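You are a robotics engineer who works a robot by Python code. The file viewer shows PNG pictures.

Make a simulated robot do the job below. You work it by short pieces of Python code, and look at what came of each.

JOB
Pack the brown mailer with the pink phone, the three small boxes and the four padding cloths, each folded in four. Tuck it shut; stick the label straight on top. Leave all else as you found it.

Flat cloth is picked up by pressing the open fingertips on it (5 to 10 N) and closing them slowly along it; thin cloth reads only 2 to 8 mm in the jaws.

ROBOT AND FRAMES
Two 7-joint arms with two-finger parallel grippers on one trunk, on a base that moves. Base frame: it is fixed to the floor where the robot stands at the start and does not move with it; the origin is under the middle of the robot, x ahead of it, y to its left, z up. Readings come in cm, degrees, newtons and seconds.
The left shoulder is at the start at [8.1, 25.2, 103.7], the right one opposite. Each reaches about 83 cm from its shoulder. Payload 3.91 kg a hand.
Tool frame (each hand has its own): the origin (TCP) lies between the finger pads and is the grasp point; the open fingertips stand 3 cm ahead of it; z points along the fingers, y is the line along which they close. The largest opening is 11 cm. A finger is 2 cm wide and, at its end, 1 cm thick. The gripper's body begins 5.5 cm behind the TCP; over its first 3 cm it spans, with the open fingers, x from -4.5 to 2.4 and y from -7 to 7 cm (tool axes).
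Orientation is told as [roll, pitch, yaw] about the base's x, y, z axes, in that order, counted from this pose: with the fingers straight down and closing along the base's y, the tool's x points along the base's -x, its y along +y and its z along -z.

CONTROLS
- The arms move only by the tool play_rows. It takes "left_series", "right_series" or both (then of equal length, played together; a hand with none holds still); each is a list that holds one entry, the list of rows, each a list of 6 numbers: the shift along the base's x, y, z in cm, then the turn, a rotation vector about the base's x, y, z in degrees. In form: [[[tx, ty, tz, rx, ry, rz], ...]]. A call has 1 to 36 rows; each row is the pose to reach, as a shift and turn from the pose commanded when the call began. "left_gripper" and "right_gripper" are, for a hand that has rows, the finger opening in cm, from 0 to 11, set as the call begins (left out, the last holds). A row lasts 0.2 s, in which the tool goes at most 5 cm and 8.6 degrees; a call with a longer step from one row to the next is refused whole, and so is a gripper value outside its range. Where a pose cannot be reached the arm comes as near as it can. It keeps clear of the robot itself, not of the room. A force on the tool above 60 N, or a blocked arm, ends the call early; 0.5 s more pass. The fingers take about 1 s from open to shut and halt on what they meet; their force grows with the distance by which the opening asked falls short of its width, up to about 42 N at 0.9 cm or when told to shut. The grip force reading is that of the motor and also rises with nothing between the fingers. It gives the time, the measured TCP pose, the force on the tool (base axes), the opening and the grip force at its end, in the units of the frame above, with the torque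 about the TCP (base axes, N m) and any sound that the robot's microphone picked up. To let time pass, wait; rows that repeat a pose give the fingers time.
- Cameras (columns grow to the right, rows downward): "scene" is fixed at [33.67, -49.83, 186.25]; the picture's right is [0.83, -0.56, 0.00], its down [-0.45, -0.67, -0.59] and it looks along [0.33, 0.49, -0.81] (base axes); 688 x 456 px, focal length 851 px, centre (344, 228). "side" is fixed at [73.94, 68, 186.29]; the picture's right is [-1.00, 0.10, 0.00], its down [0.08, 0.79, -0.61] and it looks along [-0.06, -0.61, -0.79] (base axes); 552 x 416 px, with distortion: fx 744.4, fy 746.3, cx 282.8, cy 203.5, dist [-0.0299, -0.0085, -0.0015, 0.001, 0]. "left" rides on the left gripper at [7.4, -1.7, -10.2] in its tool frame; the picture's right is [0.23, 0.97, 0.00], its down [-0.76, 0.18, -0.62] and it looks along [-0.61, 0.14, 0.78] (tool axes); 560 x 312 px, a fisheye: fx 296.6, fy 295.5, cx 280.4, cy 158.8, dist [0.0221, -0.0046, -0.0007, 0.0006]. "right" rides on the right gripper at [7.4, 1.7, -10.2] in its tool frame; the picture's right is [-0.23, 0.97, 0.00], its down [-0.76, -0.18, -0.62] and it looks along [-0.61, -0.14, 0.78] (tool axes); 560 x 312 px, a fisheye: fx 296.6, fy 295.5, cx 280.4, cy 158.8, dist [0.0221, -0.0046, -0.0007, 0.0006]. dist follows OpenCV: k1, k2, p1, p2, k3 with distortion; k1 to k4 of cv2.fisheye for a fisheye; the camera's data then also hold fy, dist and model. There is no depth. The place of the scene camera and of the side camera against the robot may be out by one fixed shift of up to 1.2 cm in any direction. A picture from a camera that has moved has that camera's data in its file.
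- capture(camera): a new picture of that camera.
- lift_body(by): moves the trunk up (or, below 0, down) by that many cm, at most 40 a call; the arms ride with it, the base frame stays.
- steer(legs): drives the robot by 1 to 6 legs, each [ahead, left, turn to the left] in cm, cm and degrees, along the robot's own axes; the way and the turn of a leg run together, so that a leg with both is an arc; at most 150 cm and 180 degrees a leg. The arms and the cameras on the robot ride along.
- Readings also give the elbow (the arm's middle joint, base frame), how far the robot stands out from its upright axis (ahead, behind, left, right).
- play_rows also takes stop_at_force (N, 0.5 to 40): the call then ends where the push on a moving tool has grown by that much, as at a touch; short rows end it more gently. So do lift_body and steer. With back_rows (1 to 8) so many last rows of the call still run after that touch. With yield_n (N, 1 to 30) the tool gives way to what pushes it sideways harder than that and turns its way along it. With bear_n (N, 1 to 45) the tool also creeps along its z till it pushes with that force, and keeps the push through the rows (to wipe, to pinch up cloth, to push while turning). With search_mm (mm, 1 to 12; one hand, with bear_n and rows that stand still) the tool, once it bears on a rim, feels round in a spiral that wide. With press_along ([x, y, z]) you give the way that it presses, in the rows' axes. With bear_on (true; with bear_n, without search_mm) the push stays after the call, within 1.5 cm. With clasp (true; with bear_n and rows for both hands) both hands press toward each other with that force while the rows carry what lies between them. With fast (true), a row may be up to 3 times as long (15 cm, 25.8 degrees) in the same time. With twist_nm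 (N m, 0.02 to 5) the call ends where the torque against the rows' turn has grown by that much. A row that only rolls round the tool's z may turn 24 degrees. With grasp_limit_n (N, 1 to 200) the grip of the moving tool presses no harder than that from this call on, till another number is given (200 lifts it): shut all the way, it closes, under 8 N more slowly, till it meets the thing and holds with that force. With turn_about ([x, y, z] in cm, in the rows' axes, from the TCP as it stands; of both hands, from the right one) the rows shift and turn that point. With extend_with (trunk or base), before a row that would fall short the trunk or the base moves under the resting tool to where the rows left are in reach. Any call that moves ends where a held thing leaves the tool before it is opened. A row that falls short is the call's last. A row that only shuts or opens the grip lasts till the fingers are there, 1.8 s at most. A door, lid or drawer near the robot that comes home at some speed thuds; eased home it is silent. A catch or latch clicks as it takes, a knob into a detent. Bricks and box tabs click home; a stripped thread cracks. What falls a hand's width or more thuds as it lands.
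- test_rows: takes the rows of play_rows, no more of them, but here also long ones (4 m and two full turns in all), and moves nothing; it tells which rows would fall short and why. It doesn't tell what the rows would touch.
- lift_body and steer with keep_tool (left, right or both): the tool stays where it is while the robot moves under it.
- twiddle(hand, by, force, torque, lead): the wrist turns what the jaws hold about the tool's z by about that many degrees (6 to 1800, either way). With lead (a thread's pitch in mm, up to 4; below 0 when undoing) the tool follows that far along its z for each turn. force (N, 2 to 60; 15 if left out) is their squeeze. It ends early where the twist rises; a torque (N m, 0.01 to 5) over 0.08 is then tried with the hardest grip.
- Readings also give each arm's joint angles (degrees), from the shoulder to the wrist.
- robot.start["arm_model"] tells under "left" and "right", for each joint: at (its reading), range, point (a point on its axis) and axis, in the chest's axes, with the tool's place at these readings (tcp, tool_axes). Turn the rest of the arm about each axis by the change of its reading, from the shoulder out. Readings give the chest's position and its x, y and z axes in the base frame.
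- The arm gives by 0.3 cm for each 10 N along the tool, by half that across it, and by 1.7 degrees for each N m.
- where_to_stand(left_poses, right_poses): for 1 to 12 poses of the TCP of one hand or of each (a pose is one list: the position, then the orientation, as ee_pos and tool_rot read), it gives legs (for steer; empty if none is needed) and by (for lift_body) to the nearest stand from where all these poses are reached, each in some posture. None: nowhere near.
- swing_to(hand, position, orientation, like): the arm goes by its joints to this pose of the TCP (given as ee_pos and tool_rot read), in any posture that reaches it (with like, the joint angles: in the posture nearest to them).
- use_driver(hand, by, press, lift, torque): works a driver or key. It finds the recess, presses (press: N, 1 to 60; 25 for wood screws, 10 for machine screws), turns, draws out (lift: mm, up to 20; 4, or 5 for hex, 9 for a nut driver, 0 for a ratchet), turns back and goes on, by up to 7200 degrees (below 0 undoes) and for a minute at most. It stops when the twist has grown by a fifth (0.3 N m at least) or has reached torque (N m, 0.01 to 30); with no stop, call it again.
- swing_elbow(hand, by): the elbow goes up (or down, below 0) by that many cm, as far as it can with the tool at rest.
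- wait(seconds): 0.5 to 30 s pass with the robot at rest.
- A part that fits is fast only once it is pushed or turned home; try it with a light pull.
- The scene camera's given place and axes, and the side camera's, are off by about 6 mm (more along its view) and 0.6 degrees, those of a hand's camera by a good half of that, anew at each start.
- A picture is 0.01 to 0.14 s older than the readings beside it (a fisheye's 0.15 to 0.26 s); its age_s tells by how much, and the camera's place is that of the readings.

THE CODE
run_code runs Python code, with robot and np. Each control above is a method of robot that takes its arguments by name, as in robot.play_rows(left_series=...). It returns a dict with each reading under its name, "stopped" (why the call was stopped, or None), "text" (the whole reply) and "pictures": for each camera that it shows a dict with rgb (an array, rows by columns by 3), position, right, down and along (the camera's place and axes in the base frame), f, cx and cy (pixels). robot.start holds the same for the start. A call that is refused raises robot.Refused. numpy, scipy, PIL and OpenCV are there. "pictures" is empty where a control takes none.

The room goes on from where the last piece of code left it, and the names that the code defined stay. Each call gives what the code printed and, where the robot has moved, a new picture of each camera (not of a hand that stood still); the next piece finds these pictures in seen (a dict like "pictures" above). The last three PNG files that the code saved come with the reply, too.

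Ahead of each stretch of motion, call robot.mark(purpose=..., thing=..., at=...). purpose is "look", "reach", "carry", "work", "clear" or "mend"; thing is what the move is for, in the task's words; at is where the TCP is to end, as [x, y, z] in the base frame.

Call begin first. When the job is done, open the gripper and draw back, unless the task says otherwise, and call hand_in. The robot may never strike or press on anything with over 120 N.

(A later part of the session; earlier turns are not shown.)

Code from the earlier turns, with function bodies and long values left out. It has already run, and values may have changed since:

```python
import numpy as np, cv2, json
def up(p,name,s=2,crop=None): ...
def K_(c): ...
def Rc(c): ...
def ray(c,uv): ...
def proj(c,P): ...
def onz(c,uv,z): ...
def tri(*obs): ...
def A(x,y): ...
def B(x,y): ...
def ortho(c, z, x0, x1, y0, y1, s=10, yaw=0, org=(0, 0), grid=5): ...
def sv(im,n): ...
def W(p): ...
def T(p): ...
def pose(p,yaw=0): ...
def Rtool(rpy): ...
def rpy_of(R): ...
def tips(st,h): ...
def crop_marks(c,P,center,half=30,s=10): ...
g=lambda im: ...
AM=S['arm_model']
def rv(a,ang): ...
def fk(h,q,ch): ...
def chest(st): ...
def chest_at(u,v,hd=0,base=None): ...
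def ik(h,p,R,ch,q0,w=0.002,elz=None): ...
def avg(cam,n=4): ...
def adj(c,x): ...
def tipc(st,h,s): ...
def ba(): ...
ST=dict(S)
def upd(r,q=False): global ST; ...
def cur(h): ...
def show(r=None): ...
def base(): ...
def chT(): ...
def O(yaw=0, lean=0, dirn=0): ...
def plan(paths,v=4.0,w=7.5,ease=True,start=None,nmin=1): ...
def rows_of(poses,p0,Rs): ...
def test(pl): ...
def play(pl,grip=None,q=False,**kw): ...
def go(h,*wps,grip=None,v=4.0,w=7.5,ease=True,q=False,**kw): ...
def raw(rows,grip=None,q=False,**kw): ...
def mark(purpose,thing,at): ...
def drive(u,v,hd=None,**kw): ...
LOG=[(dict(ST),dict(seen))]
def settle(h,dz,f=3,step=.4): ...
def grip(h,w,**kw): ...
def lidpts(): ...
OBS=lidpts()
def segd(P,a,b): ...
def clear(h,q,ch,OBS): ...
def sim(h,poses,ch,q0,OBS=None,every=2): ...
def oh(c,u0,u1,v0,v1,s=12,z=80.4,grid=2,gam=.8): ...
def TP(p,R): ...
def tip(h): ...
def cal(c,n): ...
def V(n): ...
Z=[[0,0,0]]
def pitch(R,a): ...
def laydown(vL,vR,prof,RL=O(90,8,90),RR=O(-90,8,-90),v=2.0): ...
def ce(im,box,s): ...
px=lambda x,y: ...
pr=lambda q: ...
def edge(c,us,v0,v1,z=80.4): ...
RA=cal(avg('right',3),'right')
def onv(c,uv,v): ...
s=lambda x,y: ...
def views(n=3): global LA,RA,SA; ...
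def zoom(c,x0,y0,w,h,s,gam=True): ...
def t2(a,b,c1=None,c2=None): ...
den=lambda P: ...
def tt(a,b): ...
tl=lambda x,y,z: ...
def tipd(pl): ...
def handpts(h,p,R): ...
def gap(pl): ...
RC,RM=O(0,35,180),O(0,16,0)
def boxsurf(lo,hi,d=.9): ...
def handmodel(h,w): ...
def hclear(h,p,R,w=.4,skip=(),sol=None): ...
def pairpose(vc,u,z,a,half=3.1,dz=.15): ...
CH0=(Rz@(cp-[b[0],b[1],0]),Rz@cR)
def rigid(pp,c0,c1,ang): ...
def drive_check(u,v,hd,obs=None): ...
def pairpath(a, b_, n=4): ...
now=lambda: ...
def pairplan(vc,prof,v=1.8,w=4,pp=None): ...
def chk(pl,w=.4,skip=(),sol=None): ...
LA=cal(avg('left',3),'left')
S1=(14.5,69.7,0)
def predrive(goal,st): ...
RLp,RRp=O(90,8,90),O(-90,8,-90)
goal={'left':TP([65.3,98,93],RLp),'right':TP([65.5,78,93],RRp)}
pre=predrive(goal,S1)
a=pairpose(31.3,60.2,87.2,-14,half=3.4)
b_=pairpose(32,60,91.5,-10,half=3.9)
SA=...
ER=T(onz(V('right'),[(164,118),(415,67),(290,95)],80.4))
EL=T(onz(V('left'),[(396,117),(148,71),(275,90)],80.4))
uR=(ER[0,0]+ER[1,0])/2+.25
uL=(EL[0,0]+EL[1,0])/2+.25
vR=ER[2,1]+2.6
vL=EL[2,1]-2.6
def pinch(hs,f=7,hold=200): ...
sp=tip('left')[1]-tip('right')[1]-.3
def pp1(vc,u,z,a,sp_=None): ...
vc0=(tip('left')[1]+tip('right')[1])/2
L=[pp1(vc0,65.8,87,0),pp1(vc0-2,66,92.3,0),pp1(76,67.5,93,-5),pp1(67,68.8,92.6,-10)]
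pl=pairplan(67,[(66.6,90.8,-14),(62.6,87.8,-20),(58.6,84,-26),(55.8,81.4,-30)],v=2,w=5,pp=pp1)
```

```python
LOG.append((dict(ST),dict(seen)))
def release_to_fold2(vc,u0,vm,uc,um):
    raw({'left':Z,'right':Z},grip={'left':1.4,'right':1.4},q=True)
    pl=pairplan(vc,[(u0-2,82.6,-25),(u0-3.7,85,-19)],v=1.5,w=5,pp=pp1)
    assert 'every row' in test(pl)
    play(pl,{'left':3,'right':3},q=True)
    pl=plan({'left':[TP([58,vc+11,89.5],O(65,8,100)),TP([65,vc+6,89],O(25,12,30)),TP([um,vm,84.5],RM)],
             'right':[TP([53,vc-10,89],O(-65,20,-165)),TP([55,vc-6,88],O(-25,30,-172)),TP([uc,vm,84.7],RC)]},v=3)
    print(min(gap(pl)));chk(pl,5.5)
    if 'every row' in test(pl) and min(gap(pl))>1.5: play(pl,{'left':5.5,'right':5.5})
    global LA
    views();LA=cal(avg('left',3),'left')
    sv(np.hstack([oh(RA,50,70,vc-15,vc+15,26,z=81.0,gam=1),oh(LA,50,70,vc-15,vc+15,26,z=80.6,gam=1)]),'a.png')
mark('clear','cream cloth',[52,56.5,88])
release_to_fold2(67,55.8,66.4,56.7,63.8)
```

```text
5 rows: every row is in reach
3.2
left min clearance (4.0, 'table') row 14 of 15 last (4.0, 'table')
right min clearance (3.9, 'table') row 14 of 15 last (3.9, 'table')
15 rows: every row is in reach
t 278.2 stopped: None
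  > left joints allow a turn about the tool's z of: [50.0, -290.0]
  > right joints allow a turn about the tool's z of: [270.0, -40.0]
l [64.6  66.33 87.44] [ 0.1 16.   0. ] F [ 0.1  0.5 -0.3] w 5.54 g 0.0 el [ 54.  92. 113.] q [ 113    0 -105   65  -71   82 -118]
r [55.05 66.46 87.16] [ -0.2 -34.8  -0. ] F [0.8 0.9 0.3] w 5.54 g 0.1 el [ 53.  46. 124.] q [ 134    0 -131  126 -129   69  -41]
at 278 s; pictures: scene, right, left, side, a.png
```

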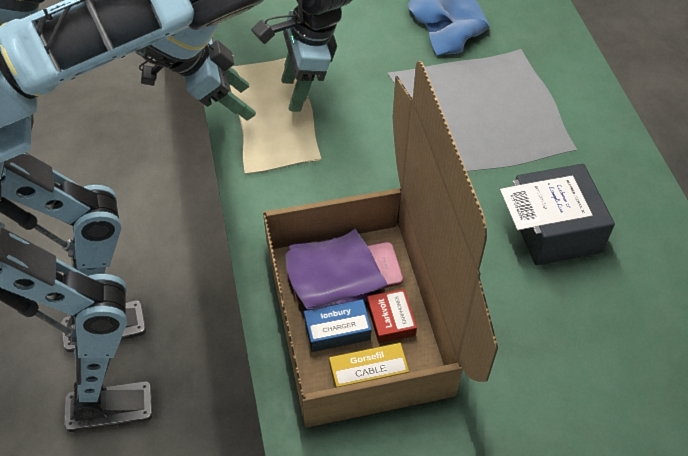

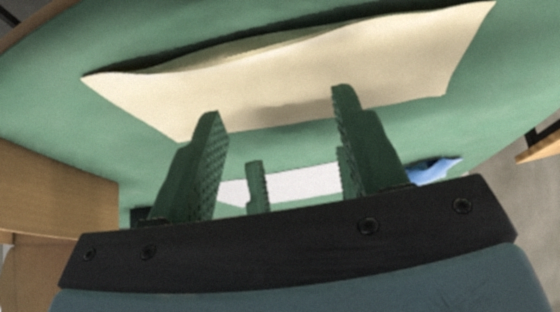

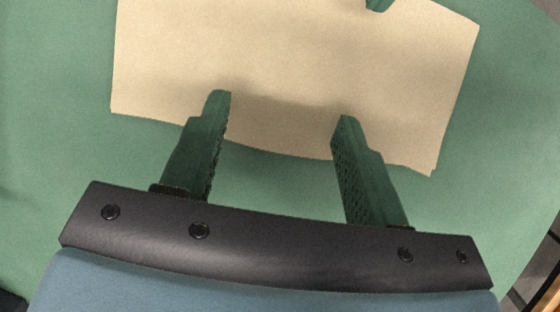

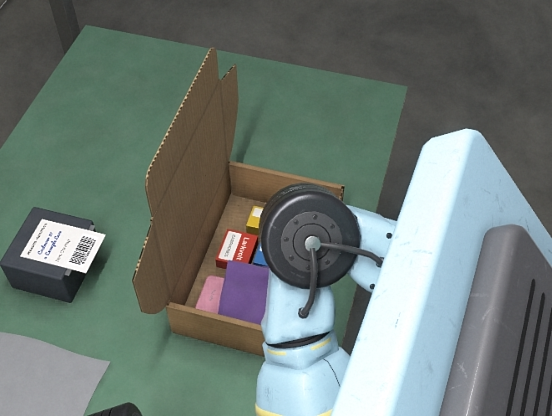

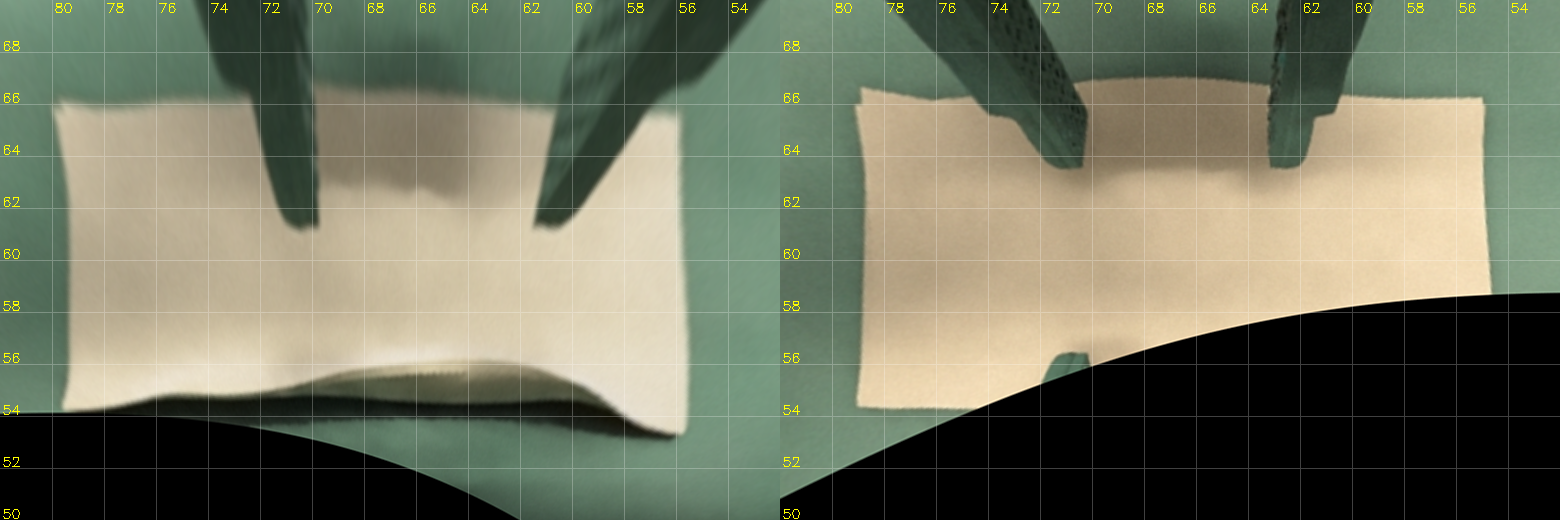

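```python
LOG.append((dict(ST),dict(seen)))
def fold2(name,vm,uc,um):
    global LA
    pl=plan({'left':[TP([um,vm,81.2],RM)],'right':[TP([uc,vm,81.4],RC)]},v=1.5)
    assert 'every row' in test(pl) and min(gap(pl))>1.5
    play(pl,q=True)
    mark('work',name,[uc-1.7,vm,96])
    pinch(['left','right'],7,200)
    for i in range(3):
        if max(ST['left_width'],ST['right_width'])<.5: break
        raw({'left':Z*2,'right':Z*2},grip={'left':0,'right':0},q=True);print(ST['left_width'],ST['left_grip_force'],ST['right_width'],ST['right_grip_force'])
    ok=.15<ST['left_width']<.6 and .15<ST['right_width']<.6
    if ok:
        LA=cal(avg('left',1),'left');i1=zoom(LA,100,0,380,190,2)
        pl=plan({'left':[TP([um,vm,93.3],RM)],'right':[TP([uc,vm,93.5],RC)]},v=1.6)
        if 'every row' in test(pl): play(pl)
        views(2);sv(np.hstack([i1,zoom(RA,150,0,260,190,2),zoom(SA,210,30,130,95,4)]),'a.png')
    return ok
fold2('cream cloth',66.45,57.0,63.9)
```

```text
4 rows: every row is in reach
pressed [array([63.96, 66.49, 80.79]), array([57.01, 66.47, 81.1 ])] [np.float64(8.6), np.float64(4.3)]
pinched [(1.35, 7.4), (1.25, 5.6)] None 284.6
held [(1.04, 38.6), (0.36, 12.7)]
1.04 38.6 0.36 13.4
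1.04 38.9 0.36 13.6
1.04 38.6 0.36 12.9
at 287 s; pictures: scene, right, left, side
```

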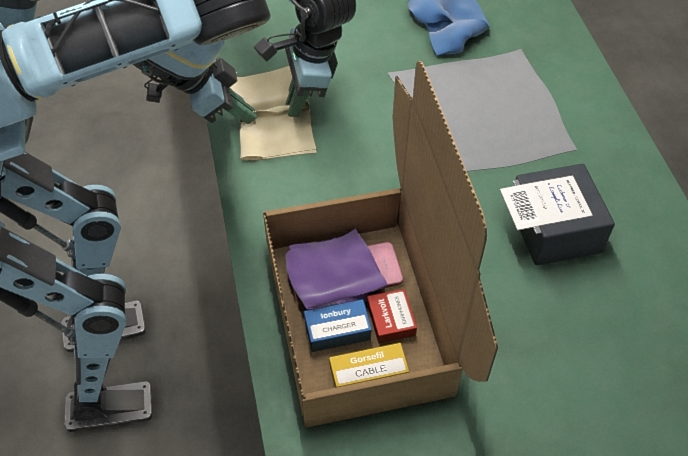

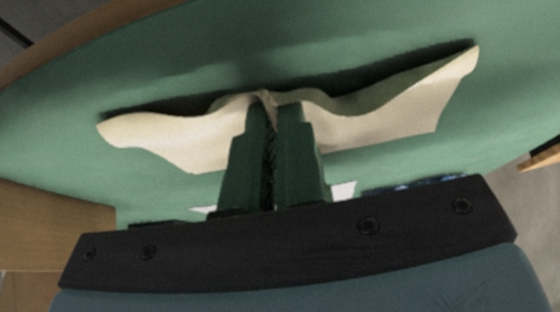

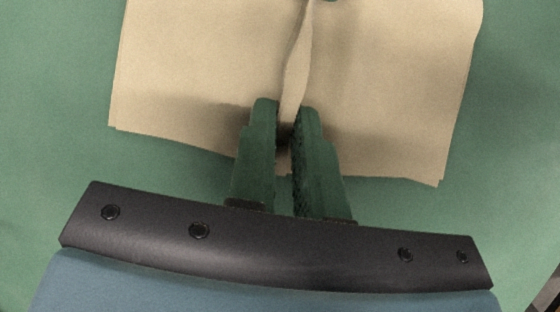

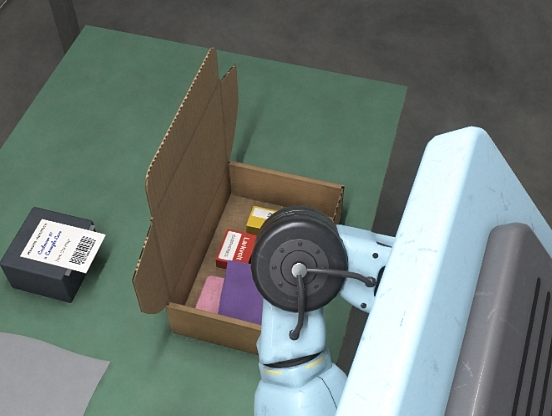

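```python
LOG.append((dict(ST),dict(seen)))
LA=cal(avg('left',5),'left');SA=cal(avg('scene',4),'scene')
sv(np.hstack([ce(LA['rgb'],(220,0,360,200),5),cv2.resize(ce(SA['rgb'],(235,70,325,160),1),(1000,1000),interpolation=cv2.INTER_CUBIC)]),'a.png')
```

```text
at 287 s; pictures: a.png
```

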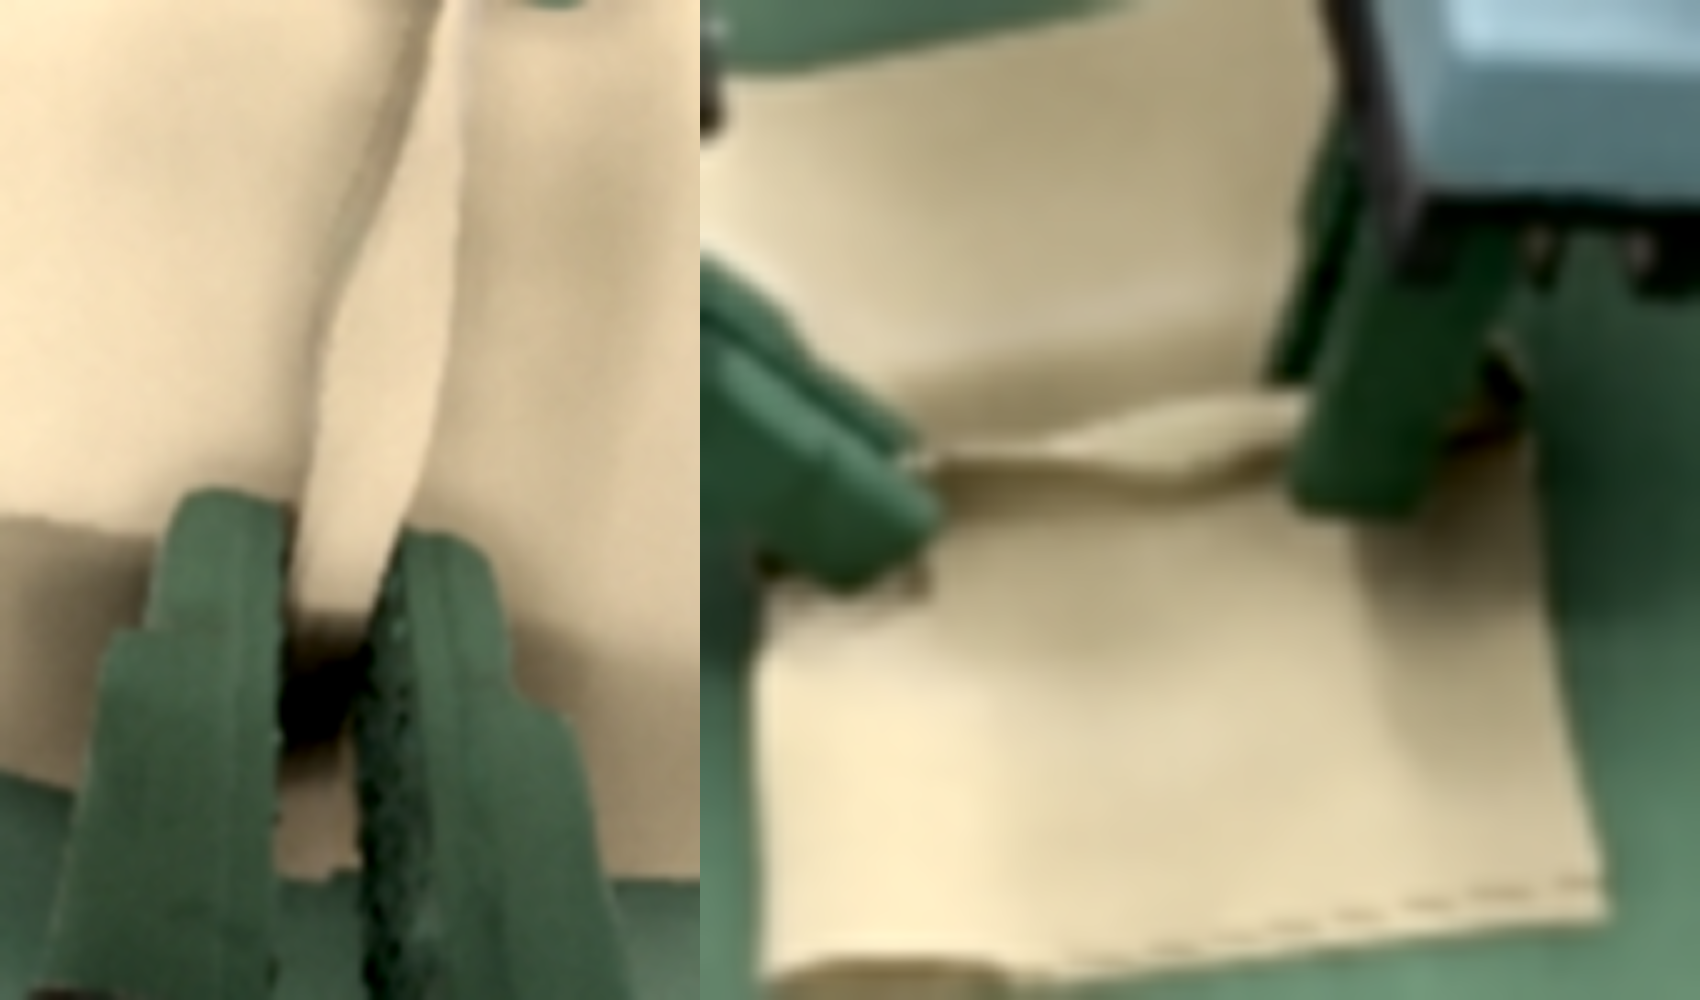

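```python
mark('mend','cream cloth',[64.7,67.1,83.7])
def repinch(h,dv,w=3.2,axis=(0,1,0)):
    ax=np.array(axis,float)
    raw({h:[[0,0,.45]]},grip={h:1.7},q=True)
    raw({h:[[0,0,.1],list(ax*dv+[0,0,.1])]},grip={h:w},q=True)
    raw({h:[[0,0,-.3]]*3},bear_n=7,press_along=[0,0,-1],q=True);print(tip(h),ST[h+'_width'],T(ST[h+'_ft_force']))
    raw({h:Z},grip={h:0},bear_n=7,press_along=[0,0,-1],grasp_limit_n=7.5,q=True);print(ST[h+'_width'],ST[h+'_grip_force'])
    raw({h:Z*3},grip={h:0},grasp_limit_n=42,q=True);print(ST[h+'_width'],ST[h+'_grip_force'])
repinch('left',.7)
raw({'left':Z*2,'right':Z*2},grip={'left':0,'right':0},grasp_limit_n=42)
```

```text
[63.97 67.17 80.79] 3.15 [-0.36  0.93 10.5 ]
1.25 9.1
0.39 42.2
t 293.1 stopped: None
  > left joints allow a turn about the tool's z of: [50.0, -310.0]
  > right joints allow a turn about the tool's z of: [260.0, -40.0]
l [64.78 67.12 83.69] [-0.2 16.   0.2] F [ 0.6 -1.   7.4] w 0.39 g 41.9 el [ 54.  92. 111.] q [ 109    0 -107   62  -73   79 -120]
r [55.26 66.46 83.49] [  0.1 -35.5   0.1] F [1.9 1.8 6.9] w 0.34 g 12.5 el [ 54.  47. 121.] q [ 128   -1 -135  122 -136   70  -39]
at 293 s; pictures: scene, left, side
```

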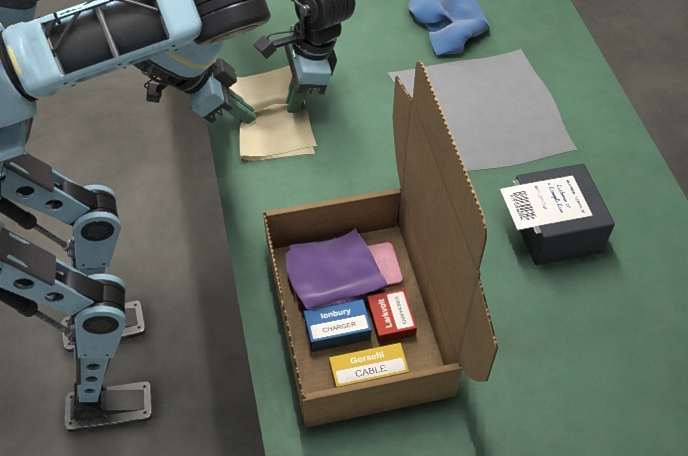

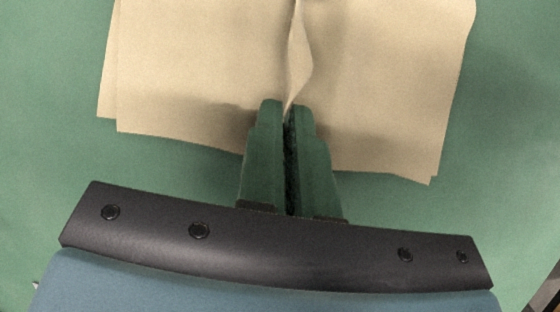

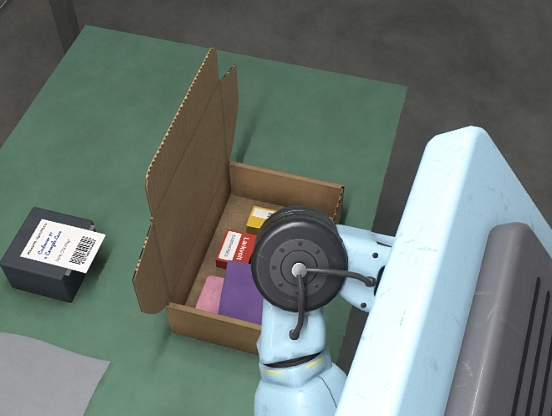

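```python
LOG.append((dict(ST),dict(seen)))
mark('work','cream cloth',[55.3,66.5,96])
pl=plan({'left':[TP([63.8,66.9,93.3],RM)],'right':[TP([57.0,66.6,93.5],RC)]},v=1.6)
if 'every row' in test(pl): play(pl)
views(2);LA=cal(avg('left',2),'left');sv(np.hstack([zoom(LA,150,0,260,190,2.5,False),zoom(RA,150,0,260,190,2.5,False),zoom(SA,210,30,130,95,5,False)]),'a.png')
```

```text
10 rows: every row is in reach
t 295.6 stopped: None
  > left joints allow a turn about the tool's z of: [50.0, -270.0]
  > right joints allow a turn about the tool's z of: [250.0, -110.0]
l [64.6  67.02 95.85] [-0.1 16.  -0.3] F [ 0.   1.  -0.5] w 0.39 g 41.7 el [ 54.  93. 118.] q [ 120    3 -100   69  -67   89 -116]
r [55.29 66.52 95.68] [  0.1 -34.5  -0.4] F [ 0.8  1.  -0.2] w 0.34 g 12.6 el [ 51.  43. 131.] q [ 145    6 -123  130 -116   68  -49]
at 296 s; pictures: scene, right, left, side, a.png
```

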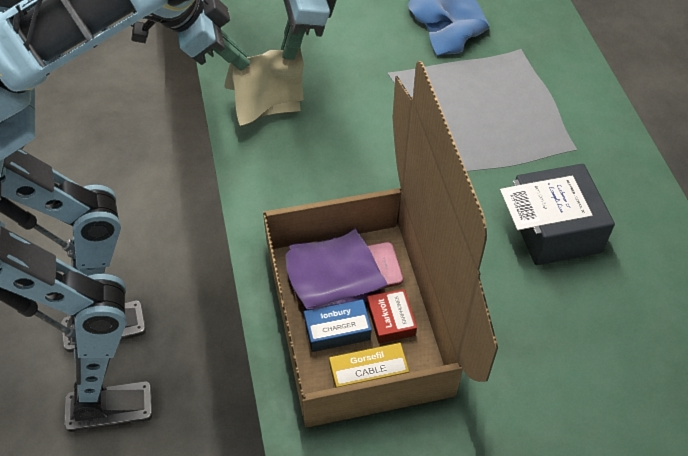

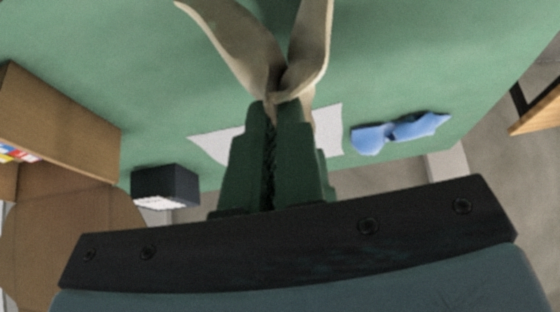

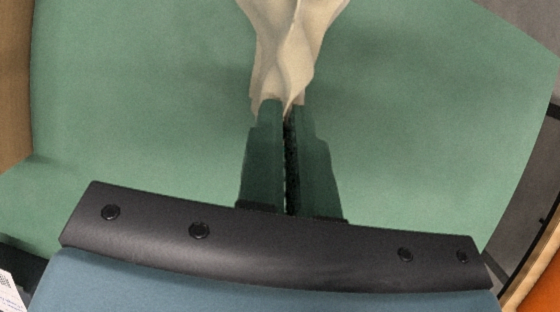

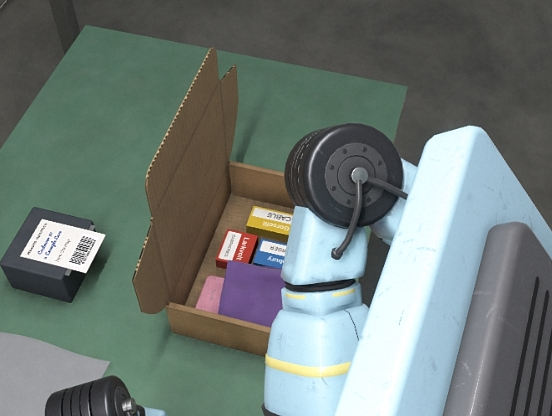

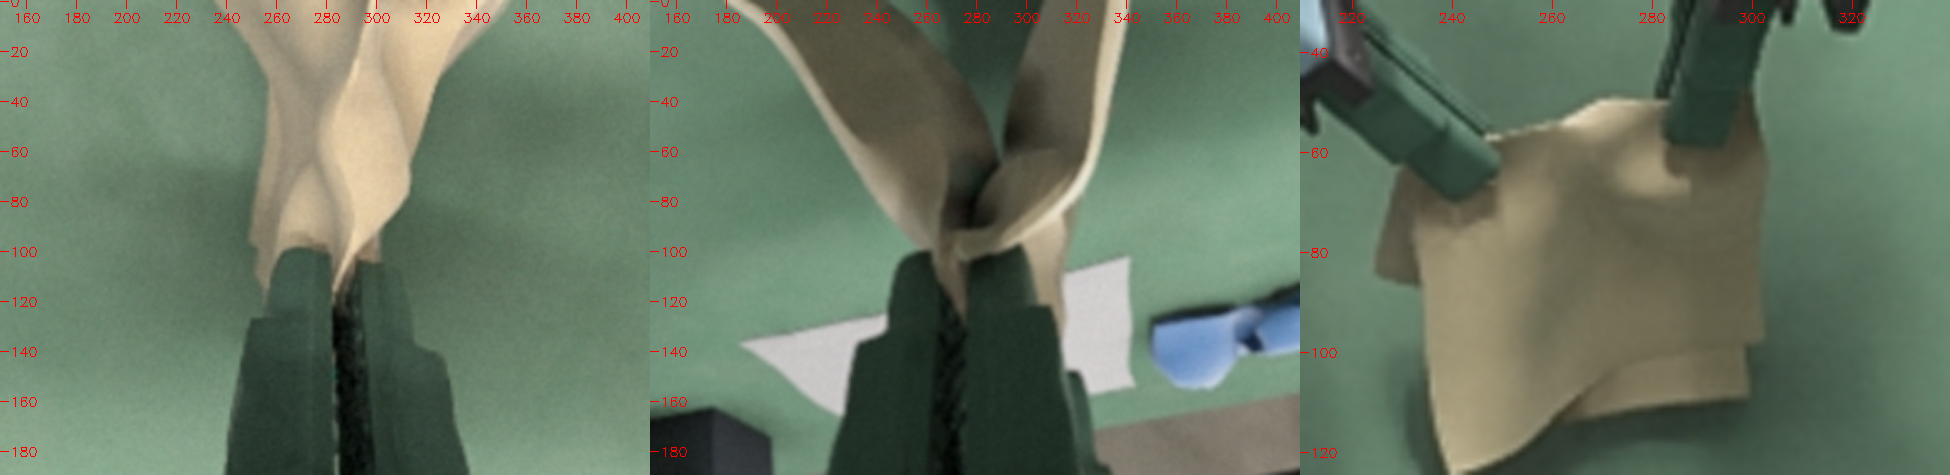

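```python
LOG.append((dict(ST),dict(seen)))
def mkpp(half): return lambda vc,u,z,a,**k:pairpose(vc,u,z,a,**{'half':half,**k})
pp2=mkpp(3.38)
prof=[(69,99,-27),(71,95.2,-33),(69.3,93,-32),(65.2,89.6,-25),(61.3,86.4,-16)]
for x in prof: print(x,[hclear(h,*pp2(19.6,*x)[h]) for h in('left','right')])
def standtest(st,poses,qs=None):
    ch=chest_at(*st,base=CH0);o={}
    for h,q0 in(('left',[129,10,-97,84,-72,67,-49]),('right',[140,50,-120,130,-110,45,-155])):
        q=np.array(q0 if qs is None else qs[h],float);E=[];Q=[];C=[]
        for pp in poses:
            q,e=ik(h,*pp[h],ch,q);E.append(e);Q.append(q);C.append(clear(h,q,ch,OBS)[1])
        lo,hi=np.array(AM[h]['range']).T;m=np.minimum(np.array(Q)-lo,hi-np.array(Q)).min(0)
        o[h]=(round(max(E),1),'j%d'%(m.argmin()+1),int(m.min()),float(min(C)))
    print(st,o)
poses=[pp2(19.6,66,102,-15)]+[pp2(19.6,*x) for x in prof]+[pp2(19.6,60.3,91.5,-10)]
for st in[(20,2,35),(17,2,33),(16,-2,33),(15,2,28),(18,-4,38),(14,-2,28)]: standtest(st,poses)
```

```text
(69, 99, -27) [(4.1, 'lid'), (3.2, 'wings')]
(71, 95.2, -33) [(3.1, 'wings'), (2.0, 'wings')]
(69.3, 93, -32) [(4.6, 'lid'), (3.6, 'wings')]
(65.2, 89.6, -25) [(4.7, 'front'), (2.6, 'rightw')]
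(61.3, 86.4, -16) [(3.1, 'front'), (0.9, 'rightw')]
(20, 2, 35) {'left': (np.float64(0.0), 'j2', 32, 2.6), 'right': (np.float64(0.0), 'j4', 2, 1.8)}
(17, 2, 33) {'left': (np.float64(0.0), 'j2', 31, 2.6), 'right': (np.float64(0.0), 'j4', 8, 1.8)}
(16, -2, 33) {'left': (np.float64(0.0), 'j2', 33, 2.6), 'right': (np.float64(0.0), 'j7', 15, 1.8)}
(15, 2, 28) {'left': (np.float64(0.0), 'j2', 35, 2.6), 'right': (np.float64(0.0), 'j7', 7, 1.8)}
(18, -4, 38) {'left': (np.float64(0.0), 'j2', 30, 2.6), 'right': (np.float64(0.0), 'j4', 11, 1.8)}
(14, -2, 28) {'left': (np.float64(0.0), 'j2', 38, 2.6), 'right': (np.float64(0.0), 'j7', 7, 1.8)}
at 296 s; pictures: none, as the robot has not moved
```

```python
def to_box(name,vc,st,pp,zc=102):
    pre=predrive(pp(vc,66,zc,-15),st)
    pl=plan(pairpath(now(),pre),v=2.5,w=6);print(min(tipd(pl)),max(tipd(pl)),min(gap(pl)));chk(pl)
    mark('carry',name,pp(vc,61.3,86.4,-16)['right'][0])
    if 'every row' in test(pl):
        play(pl,q=True)
        if drive_check(*st)>1.5: drive(*st);return True
to_box('cream cloth',19.6,(17,-2,35),pp2)
pl=pairplan(19.6,prof,pp=pp2);chk(pl);test(pl)
```

```text
6.8 6.9 3.5
left min clearance (12.9, 'table') row 0 of 12 last (14.4, 'wings')
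right min clearance (10.1, 'wings') row 11 of 12 last (10.1, 'wings')
12 rows: every row is in reach
drive clearance [9.1 6.3 5.8 5.  4.4]
t 305.5 stopped: None
l [ 65.35  23.92 104.6 ] [-15.3  15.6  85.9] F [ 0.3  1.  -0.4] w 0.39 g 41.8 el [ 33.  42. 123.] q [129   9 -99  76 -68  66 -63]
r [ 65.43  14.65 104.42] [-18.4 -34.1 100.8] F [-0.2  1.4 -0.6] w 0.31 g 11.4 el [ 67. -25. 128.] q [ 149   47 -122  127 -107   45 -151]
base (array([17.47, -2.18]), 35.6) [60.0, 28.0, 34.0, 55.0]
left min clearance (3.1, 'lid') row 5 of 14 last (3.1, 'front')
right min clearance (0.9, 'rightw') row 13 of 14 last (0.9, 'rightw')
14 rows: every row is in reach
at 306 s; pictures: scene, right, left, side
```

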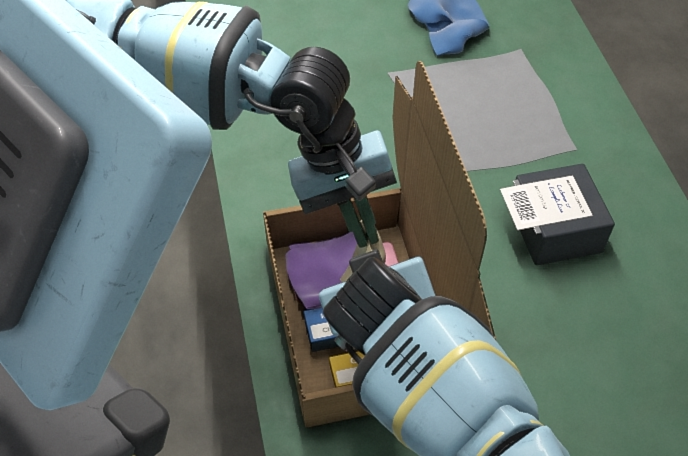

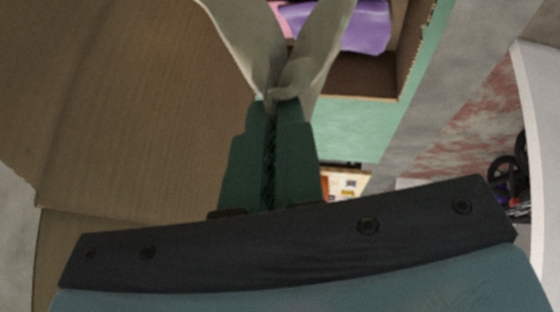

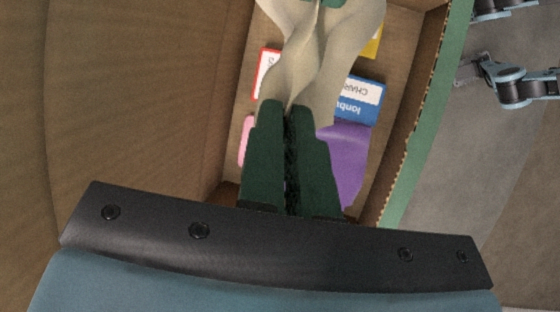

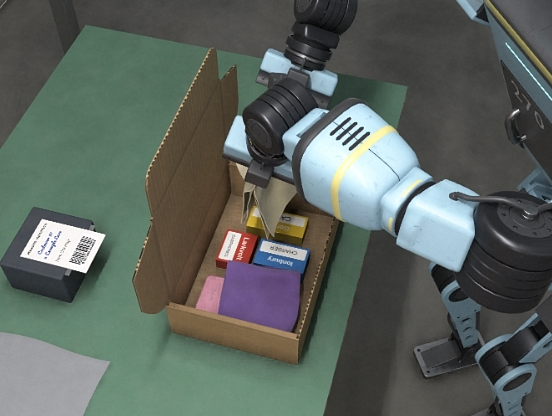

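```python
LOG.append((dict(ST),dict(seen)))
pl=pairplan(19.6,[(69.3,99,-28),(71.4,95,-36)],pp=pp2);chk(pl)
if 'every row' in test(pl): play(pl)
views(2);LA=cal(avg('left',2),'left');DA=cal(avg('side',3),'side')
sv(np.hstack([zoom(LA,190,0,230,160,3.5,False),zoom(RA,150,0,230,160,3.5),]),'a.png')
```

```text
left min clearance (2.8, 'wings') row 7 of 8 last (2.8, 'wings')
right min clearance (2.1, 'wings') row 7 of 8 last (2.1, 'wings')
8 rows: every row is in reach
t 308.3 stopped: None
  > left joints allow a turn about the tool's z of: [110.0, -230.0]
  > right joints allow a turn about the tool's z of: [360.0, -50.0]
l [69.64 23.8  97.16] [-37.   12.7  80.4] F [ 0.6  1.  -0.5] w 0.36 g 41.7 el [ 33.  44. 119.] q [ 122   11 -106   83  -91   38  -55]
r [69.92 14.5  96.99] [-41.7 -27.6 112.4] F [-0.3  1.9 -0.5] w 0.31 g 11.4 el [ 69. -23. 123.] q [ 135   45 -126  128 -147   54 -138]
at 309 s; pictures: scene, right, left, side, a.png
```

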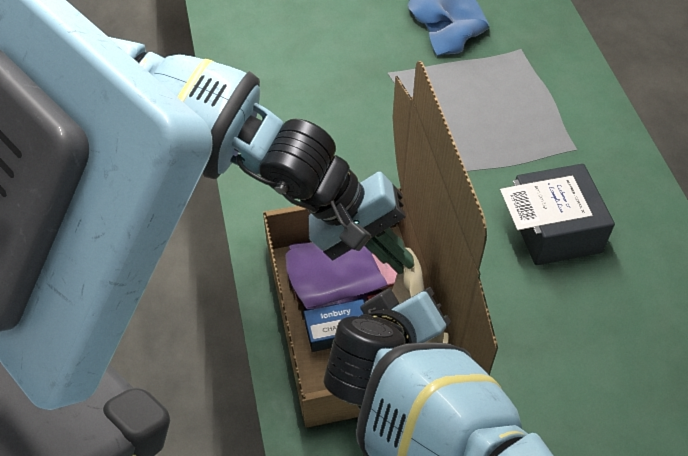

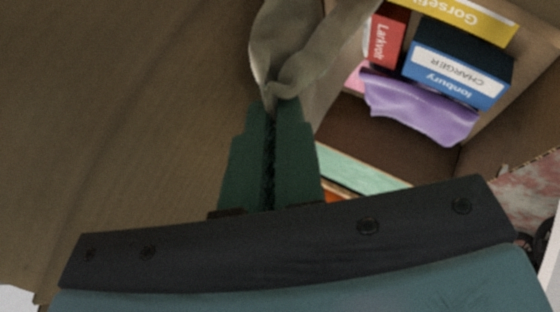

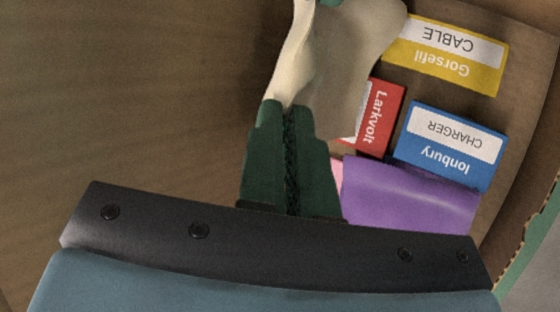

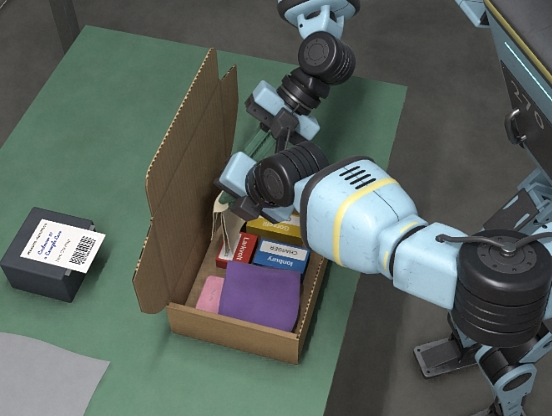

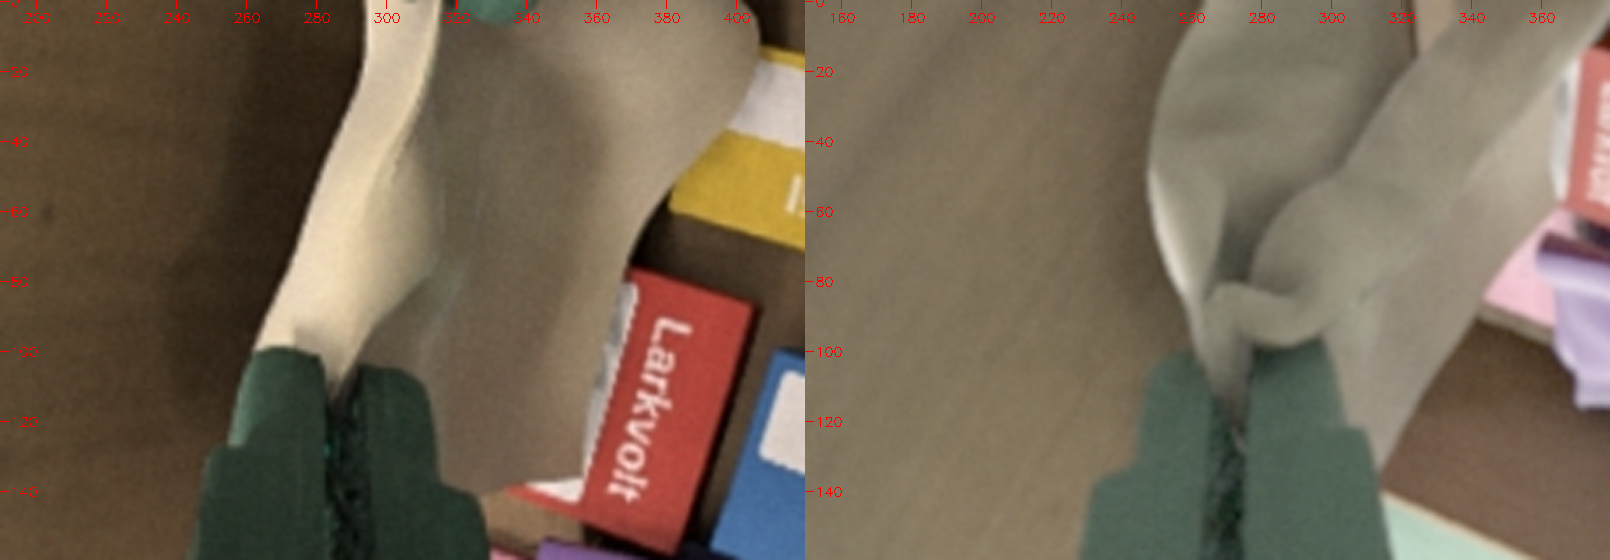

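```python
pl=pairplan(19.6,[(71.1,93.5,-36),(68,92.2,-33),(64.2,89.4,-26),(61.0,86.4,-16)],pp=pp2);chk(pl)
if 'every row' in test(pl): play(pl)
views(2);LA=cal(avg('left',2),'left')
sv(np.hstack([zoom(LA,120,0,280,180,3,False),zoom(RA,100,0,280,180,3),]),'a.png')
```

```text
left min clearance (2.8, 'front') row 9 of 10 last (2.8, 'front')
right min clearance (0.9, 'rightw') row 9 of 10 last (0.9, 'rightw')
10 rows: every row is in reach
t 311.4 stopped: None
  > left joints allow a turn about the tool's z of: [110.0, -260.0]
  > right joints allow a turn about the tool's z of: [360.0, -70.0]
l [60.23 23.82 89.02] [-16.8  15.4  85.3] F [ 0.4  1.  -0.2] w 0.36 g 41.6 el [ 31.  46. 117.] q [ 119   15 -111   92  -84   48  -53]
r [60.36 14.56 88.77] [-19.3 -33.4 101. ] F [-0.1  1.4 -0.3] w 0.31 g 11.4 el [ 70. -20. 117.] q [ 122   42 -122  131 -147   51 -127]
at 311 s; pictures: scene, right, left, side, a.png
```

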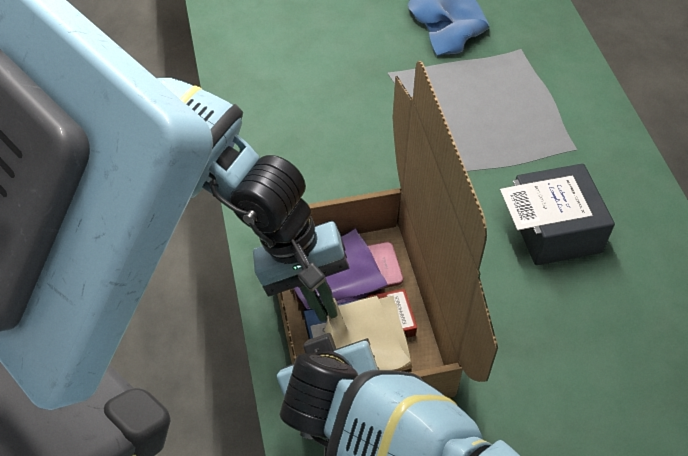

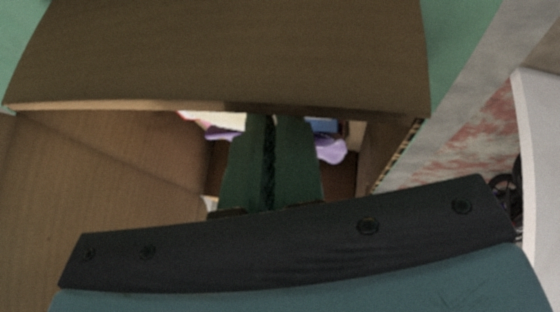

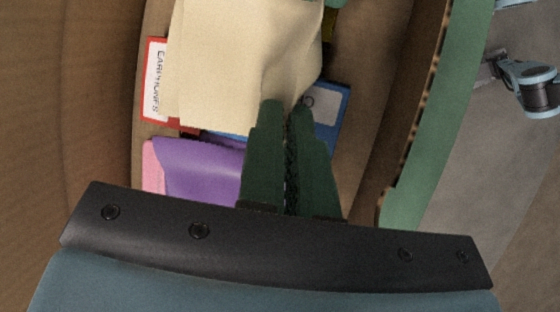

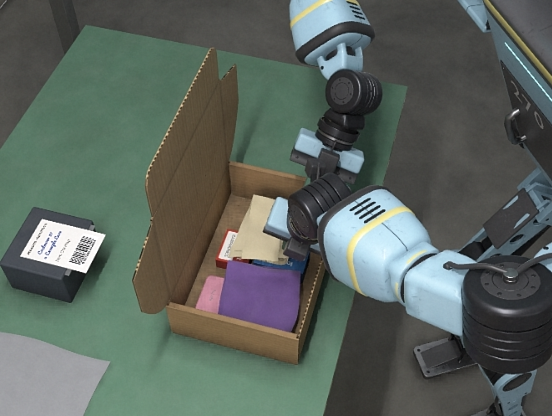

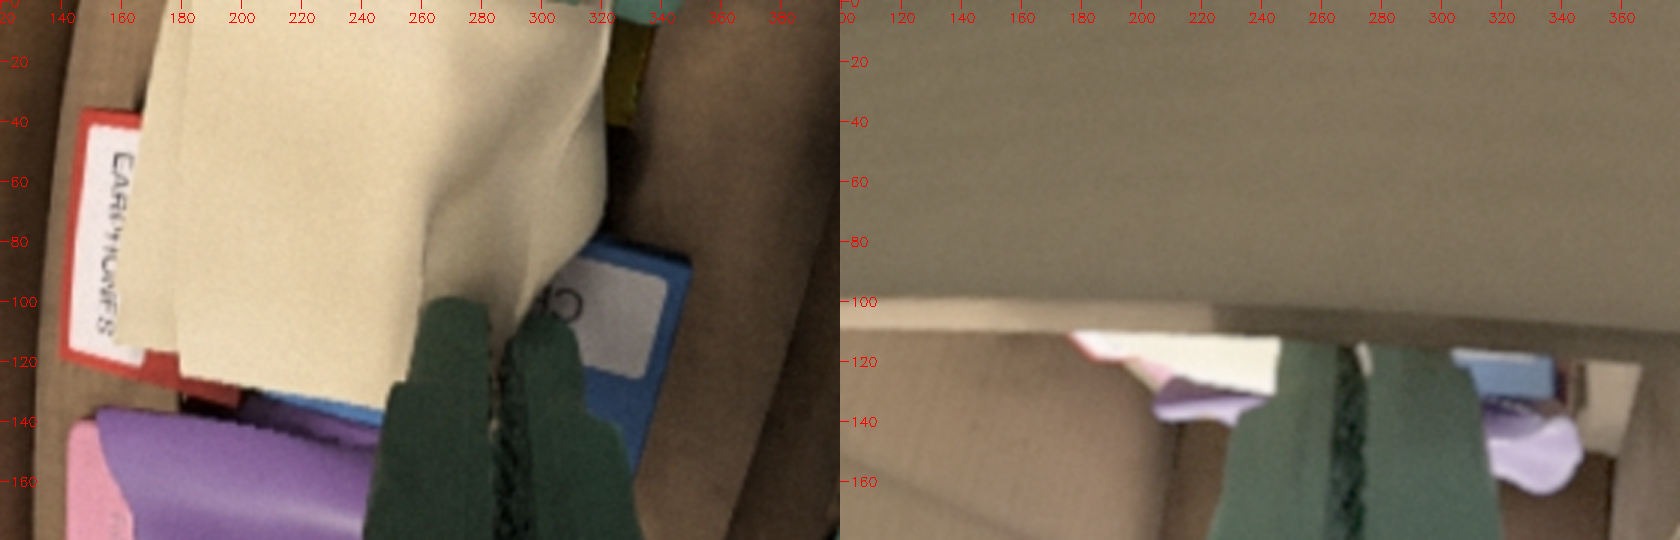

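```python
LOG.append((dict(ST),dict(seen)))
def leave_box(name,vc,pp,half,u0,z0,pre,mids,nxt,at,grips):
    mark('clear',name,[59,vc-5,98])
    raw({'left':Z,'right':Z},grip={'left':2.4,'right':2.4},q=True)
    a=pp(vc,u0-.8,z0+1.7,-14,half=half+.1);b_=pp(vc+.7,u0-1,z0+6,-10,half=half+.7)
    pl=plan({h:[a[h],b_[h]]+mids[h]+[pre[h]] for h in a},v=3.2)
    chk(pl,2.4);print(min(gap(pl)))
    if 'every row' in test(pl) and min(gap(pl))>2:
        n=6;play({h:pl[h][:n] for h in pl},q=True)
        mark('reach',nxt,at)
        play({h:pl[h][n:] for h in pl},grips,q=True);return True
pre=predrive({'left':TP([62,93,93],RLp),'right':TP([65,66,95],O(0,15,180))},S1);print({h:pre[h][0] for h in pre})
if leave_box('cream cloth',19.6,pp2,3.38,61,86.4,pre,{'left':[TP([53,37,95],O(108,12,115))],'right':[TP([60,20,95.5],O(60,22,-120))]},'grey cloth',[83,60.5,83.5],{'left':5.2,'right':11}):
    if drive_check(*S1)>1.5:
        drive(*S1)
        pl=plan({'right':[TP([76,62.5,91],O(0,24,180)),TP([84.5,60.3,85],O(0,28,180))]});chk(pl,11)
        sim('right',pl['right'],chT(),ST['right_joint angles'],OBS,3)
        if 'every row' in test(pl): play(pl)
        views();sv(np.hstack([oh(RA,76,110,44,78,16,gam=1),cv2.resize(zoom(SA,270,220,170,180,3,False),(514,544))]),'a.png')
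```

```text
{'left': array([42.29, 44.76, 95.97]), 'right': array([60.05, 23.76, 97.9 ])}
left min clearance (1.5, 'front') row 0 of 13 last (12.2, 'front')
right min clearance (1.5, 'rightw') row 0 of 13 last (6.6, 'front')
3.8
13 rows: every row is in reach
drive clearance [ 5.9  6.8  6.7 11.7 12.6]
t 322.2 stopped: None
l [62.21 93.77 95.99] [ 0.   7.8 90.1] F [ 0.6  0.8 -0.2] w 5.17 g 0.1 el [ 43. 119. 123.] q [ 136   50 -119  110  -76   68  -36]
r [64.45 66.37 97.92] [ -0.2 -15.2   0.2] F [0.2 0.2 0.4] w 11.0 g 0.2 el [ 52.  38. 125.] q [ 134   17 -111  103  -91   70  -95]
base (array([14.4, 70.3]), -0.1999999999999993) [53.0, 28.0, 57.0, 38.0]
right min clearance (4.3, 'table') row 7 of 8 last (4.3, 'table')
0 [65.8 65.8 97.5] err 0.0 [ 134   17 -112  102  -92   69  -96] ('hand', np.float64(14.5), array([ 51.58,  37.7 , 124.89]))
3 [74.2 62.7 94. ] err 0.0 [ 129   18 -116   90 -101   61 -103] ('hand', np.float64(9.6), array([ 52.26,  37.4 , 121.84]))
6 [81.9 60.5 88.7] err 0.0 [ 120   13 -118   70 -103   53 -114] ('fore', np.float64(5.7), array([ 53.33,  39.76, 116.83]))
7 [83.1 60.3 87.6] err 0.0 [ 118   12 -118   66 -103   51 -116] ('fore', np.float64(4.9), array([ 53.45,  40.44, 115.8 ]))
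8 rows: every row is in reach
t 324.1 stopped: None
  > right joints allow a turn about the tool's z of: [300.0, -50.0]
l [62.22 93.83 95.99] [ 0.   7.9 90.1] F [ 0.6  0.7 -0.3] w 5.17 g 0.0 el [ 43. 119. 123.] q [ 136   50 -119  110  -76   68  -36]
r [83.1  60.31 87.61] [ -0.1 -27.7  -0.1] F [0.3 0.9 0.1] w 11.0 g 0.0 el [ 53.  41. 116.] q [ 118   12 -117   65 -103   52 -116]
at 324 s; pictures: scene, right, left, side, a.png
```

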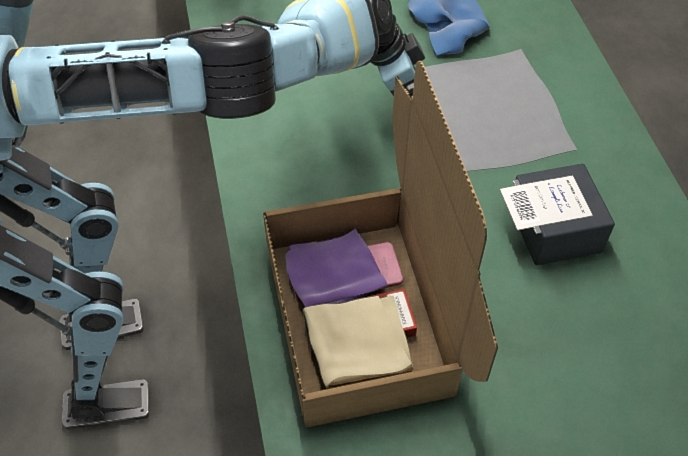

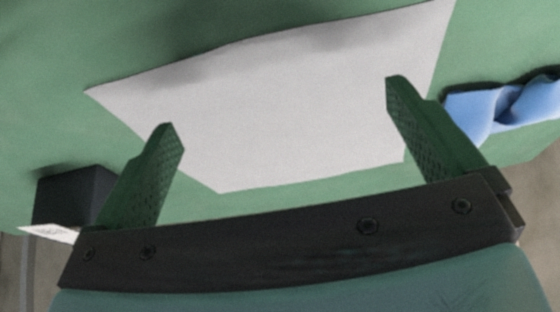

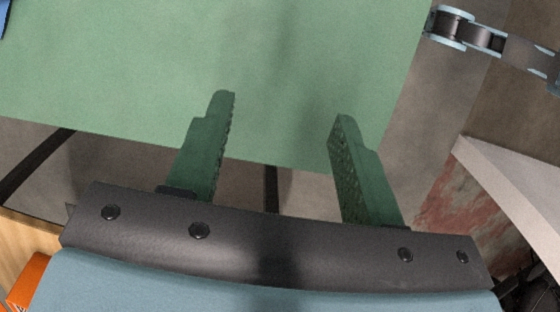

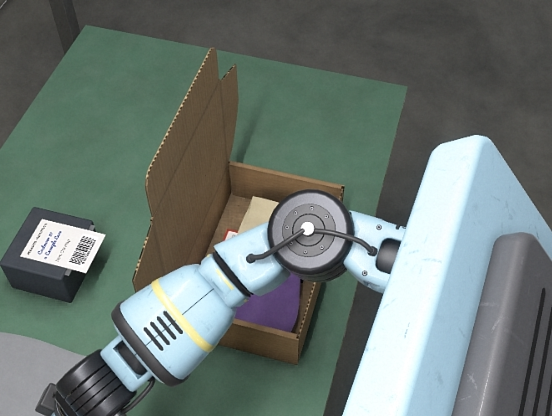

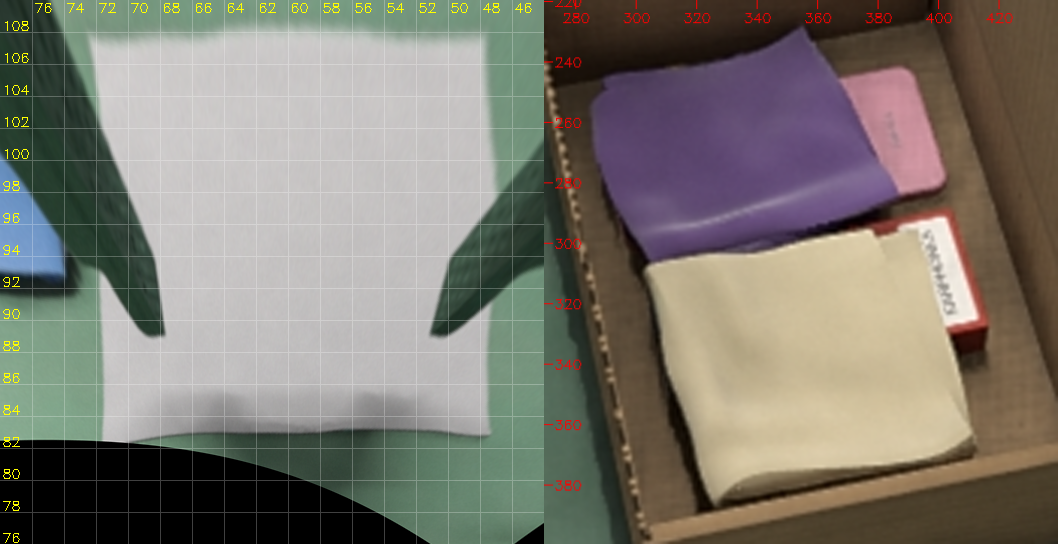

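```python
import time, inspect
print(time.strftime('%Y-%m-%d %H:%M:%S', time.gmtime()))
show()
views()
sv(oh(RA,45,125,-5,110,s=8,z=80.4),'a')
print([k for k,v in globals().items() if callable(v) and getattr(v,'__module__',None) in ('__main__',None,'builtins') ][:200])
```

```text
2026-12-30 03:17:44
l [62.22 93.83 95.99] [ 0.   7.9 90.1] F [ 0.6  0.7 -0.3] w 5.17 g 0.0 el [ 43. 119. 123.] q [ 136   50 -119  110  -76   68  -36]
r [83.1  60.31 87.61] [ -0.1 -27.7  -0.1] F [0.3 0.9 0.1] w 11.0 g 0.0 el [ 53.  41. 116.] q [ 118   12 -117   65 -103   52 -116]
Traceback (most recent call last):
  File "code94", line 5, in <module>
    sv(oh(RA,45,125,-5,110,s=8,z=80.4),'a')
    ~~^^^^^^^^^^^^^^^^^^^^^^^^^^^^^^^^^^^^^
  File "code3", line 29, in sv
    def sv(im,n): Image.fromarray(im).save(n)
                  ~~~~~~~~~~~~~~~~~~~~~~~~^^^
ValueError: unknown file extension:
at 324 s; pictures: none, as the robot has not moved
```

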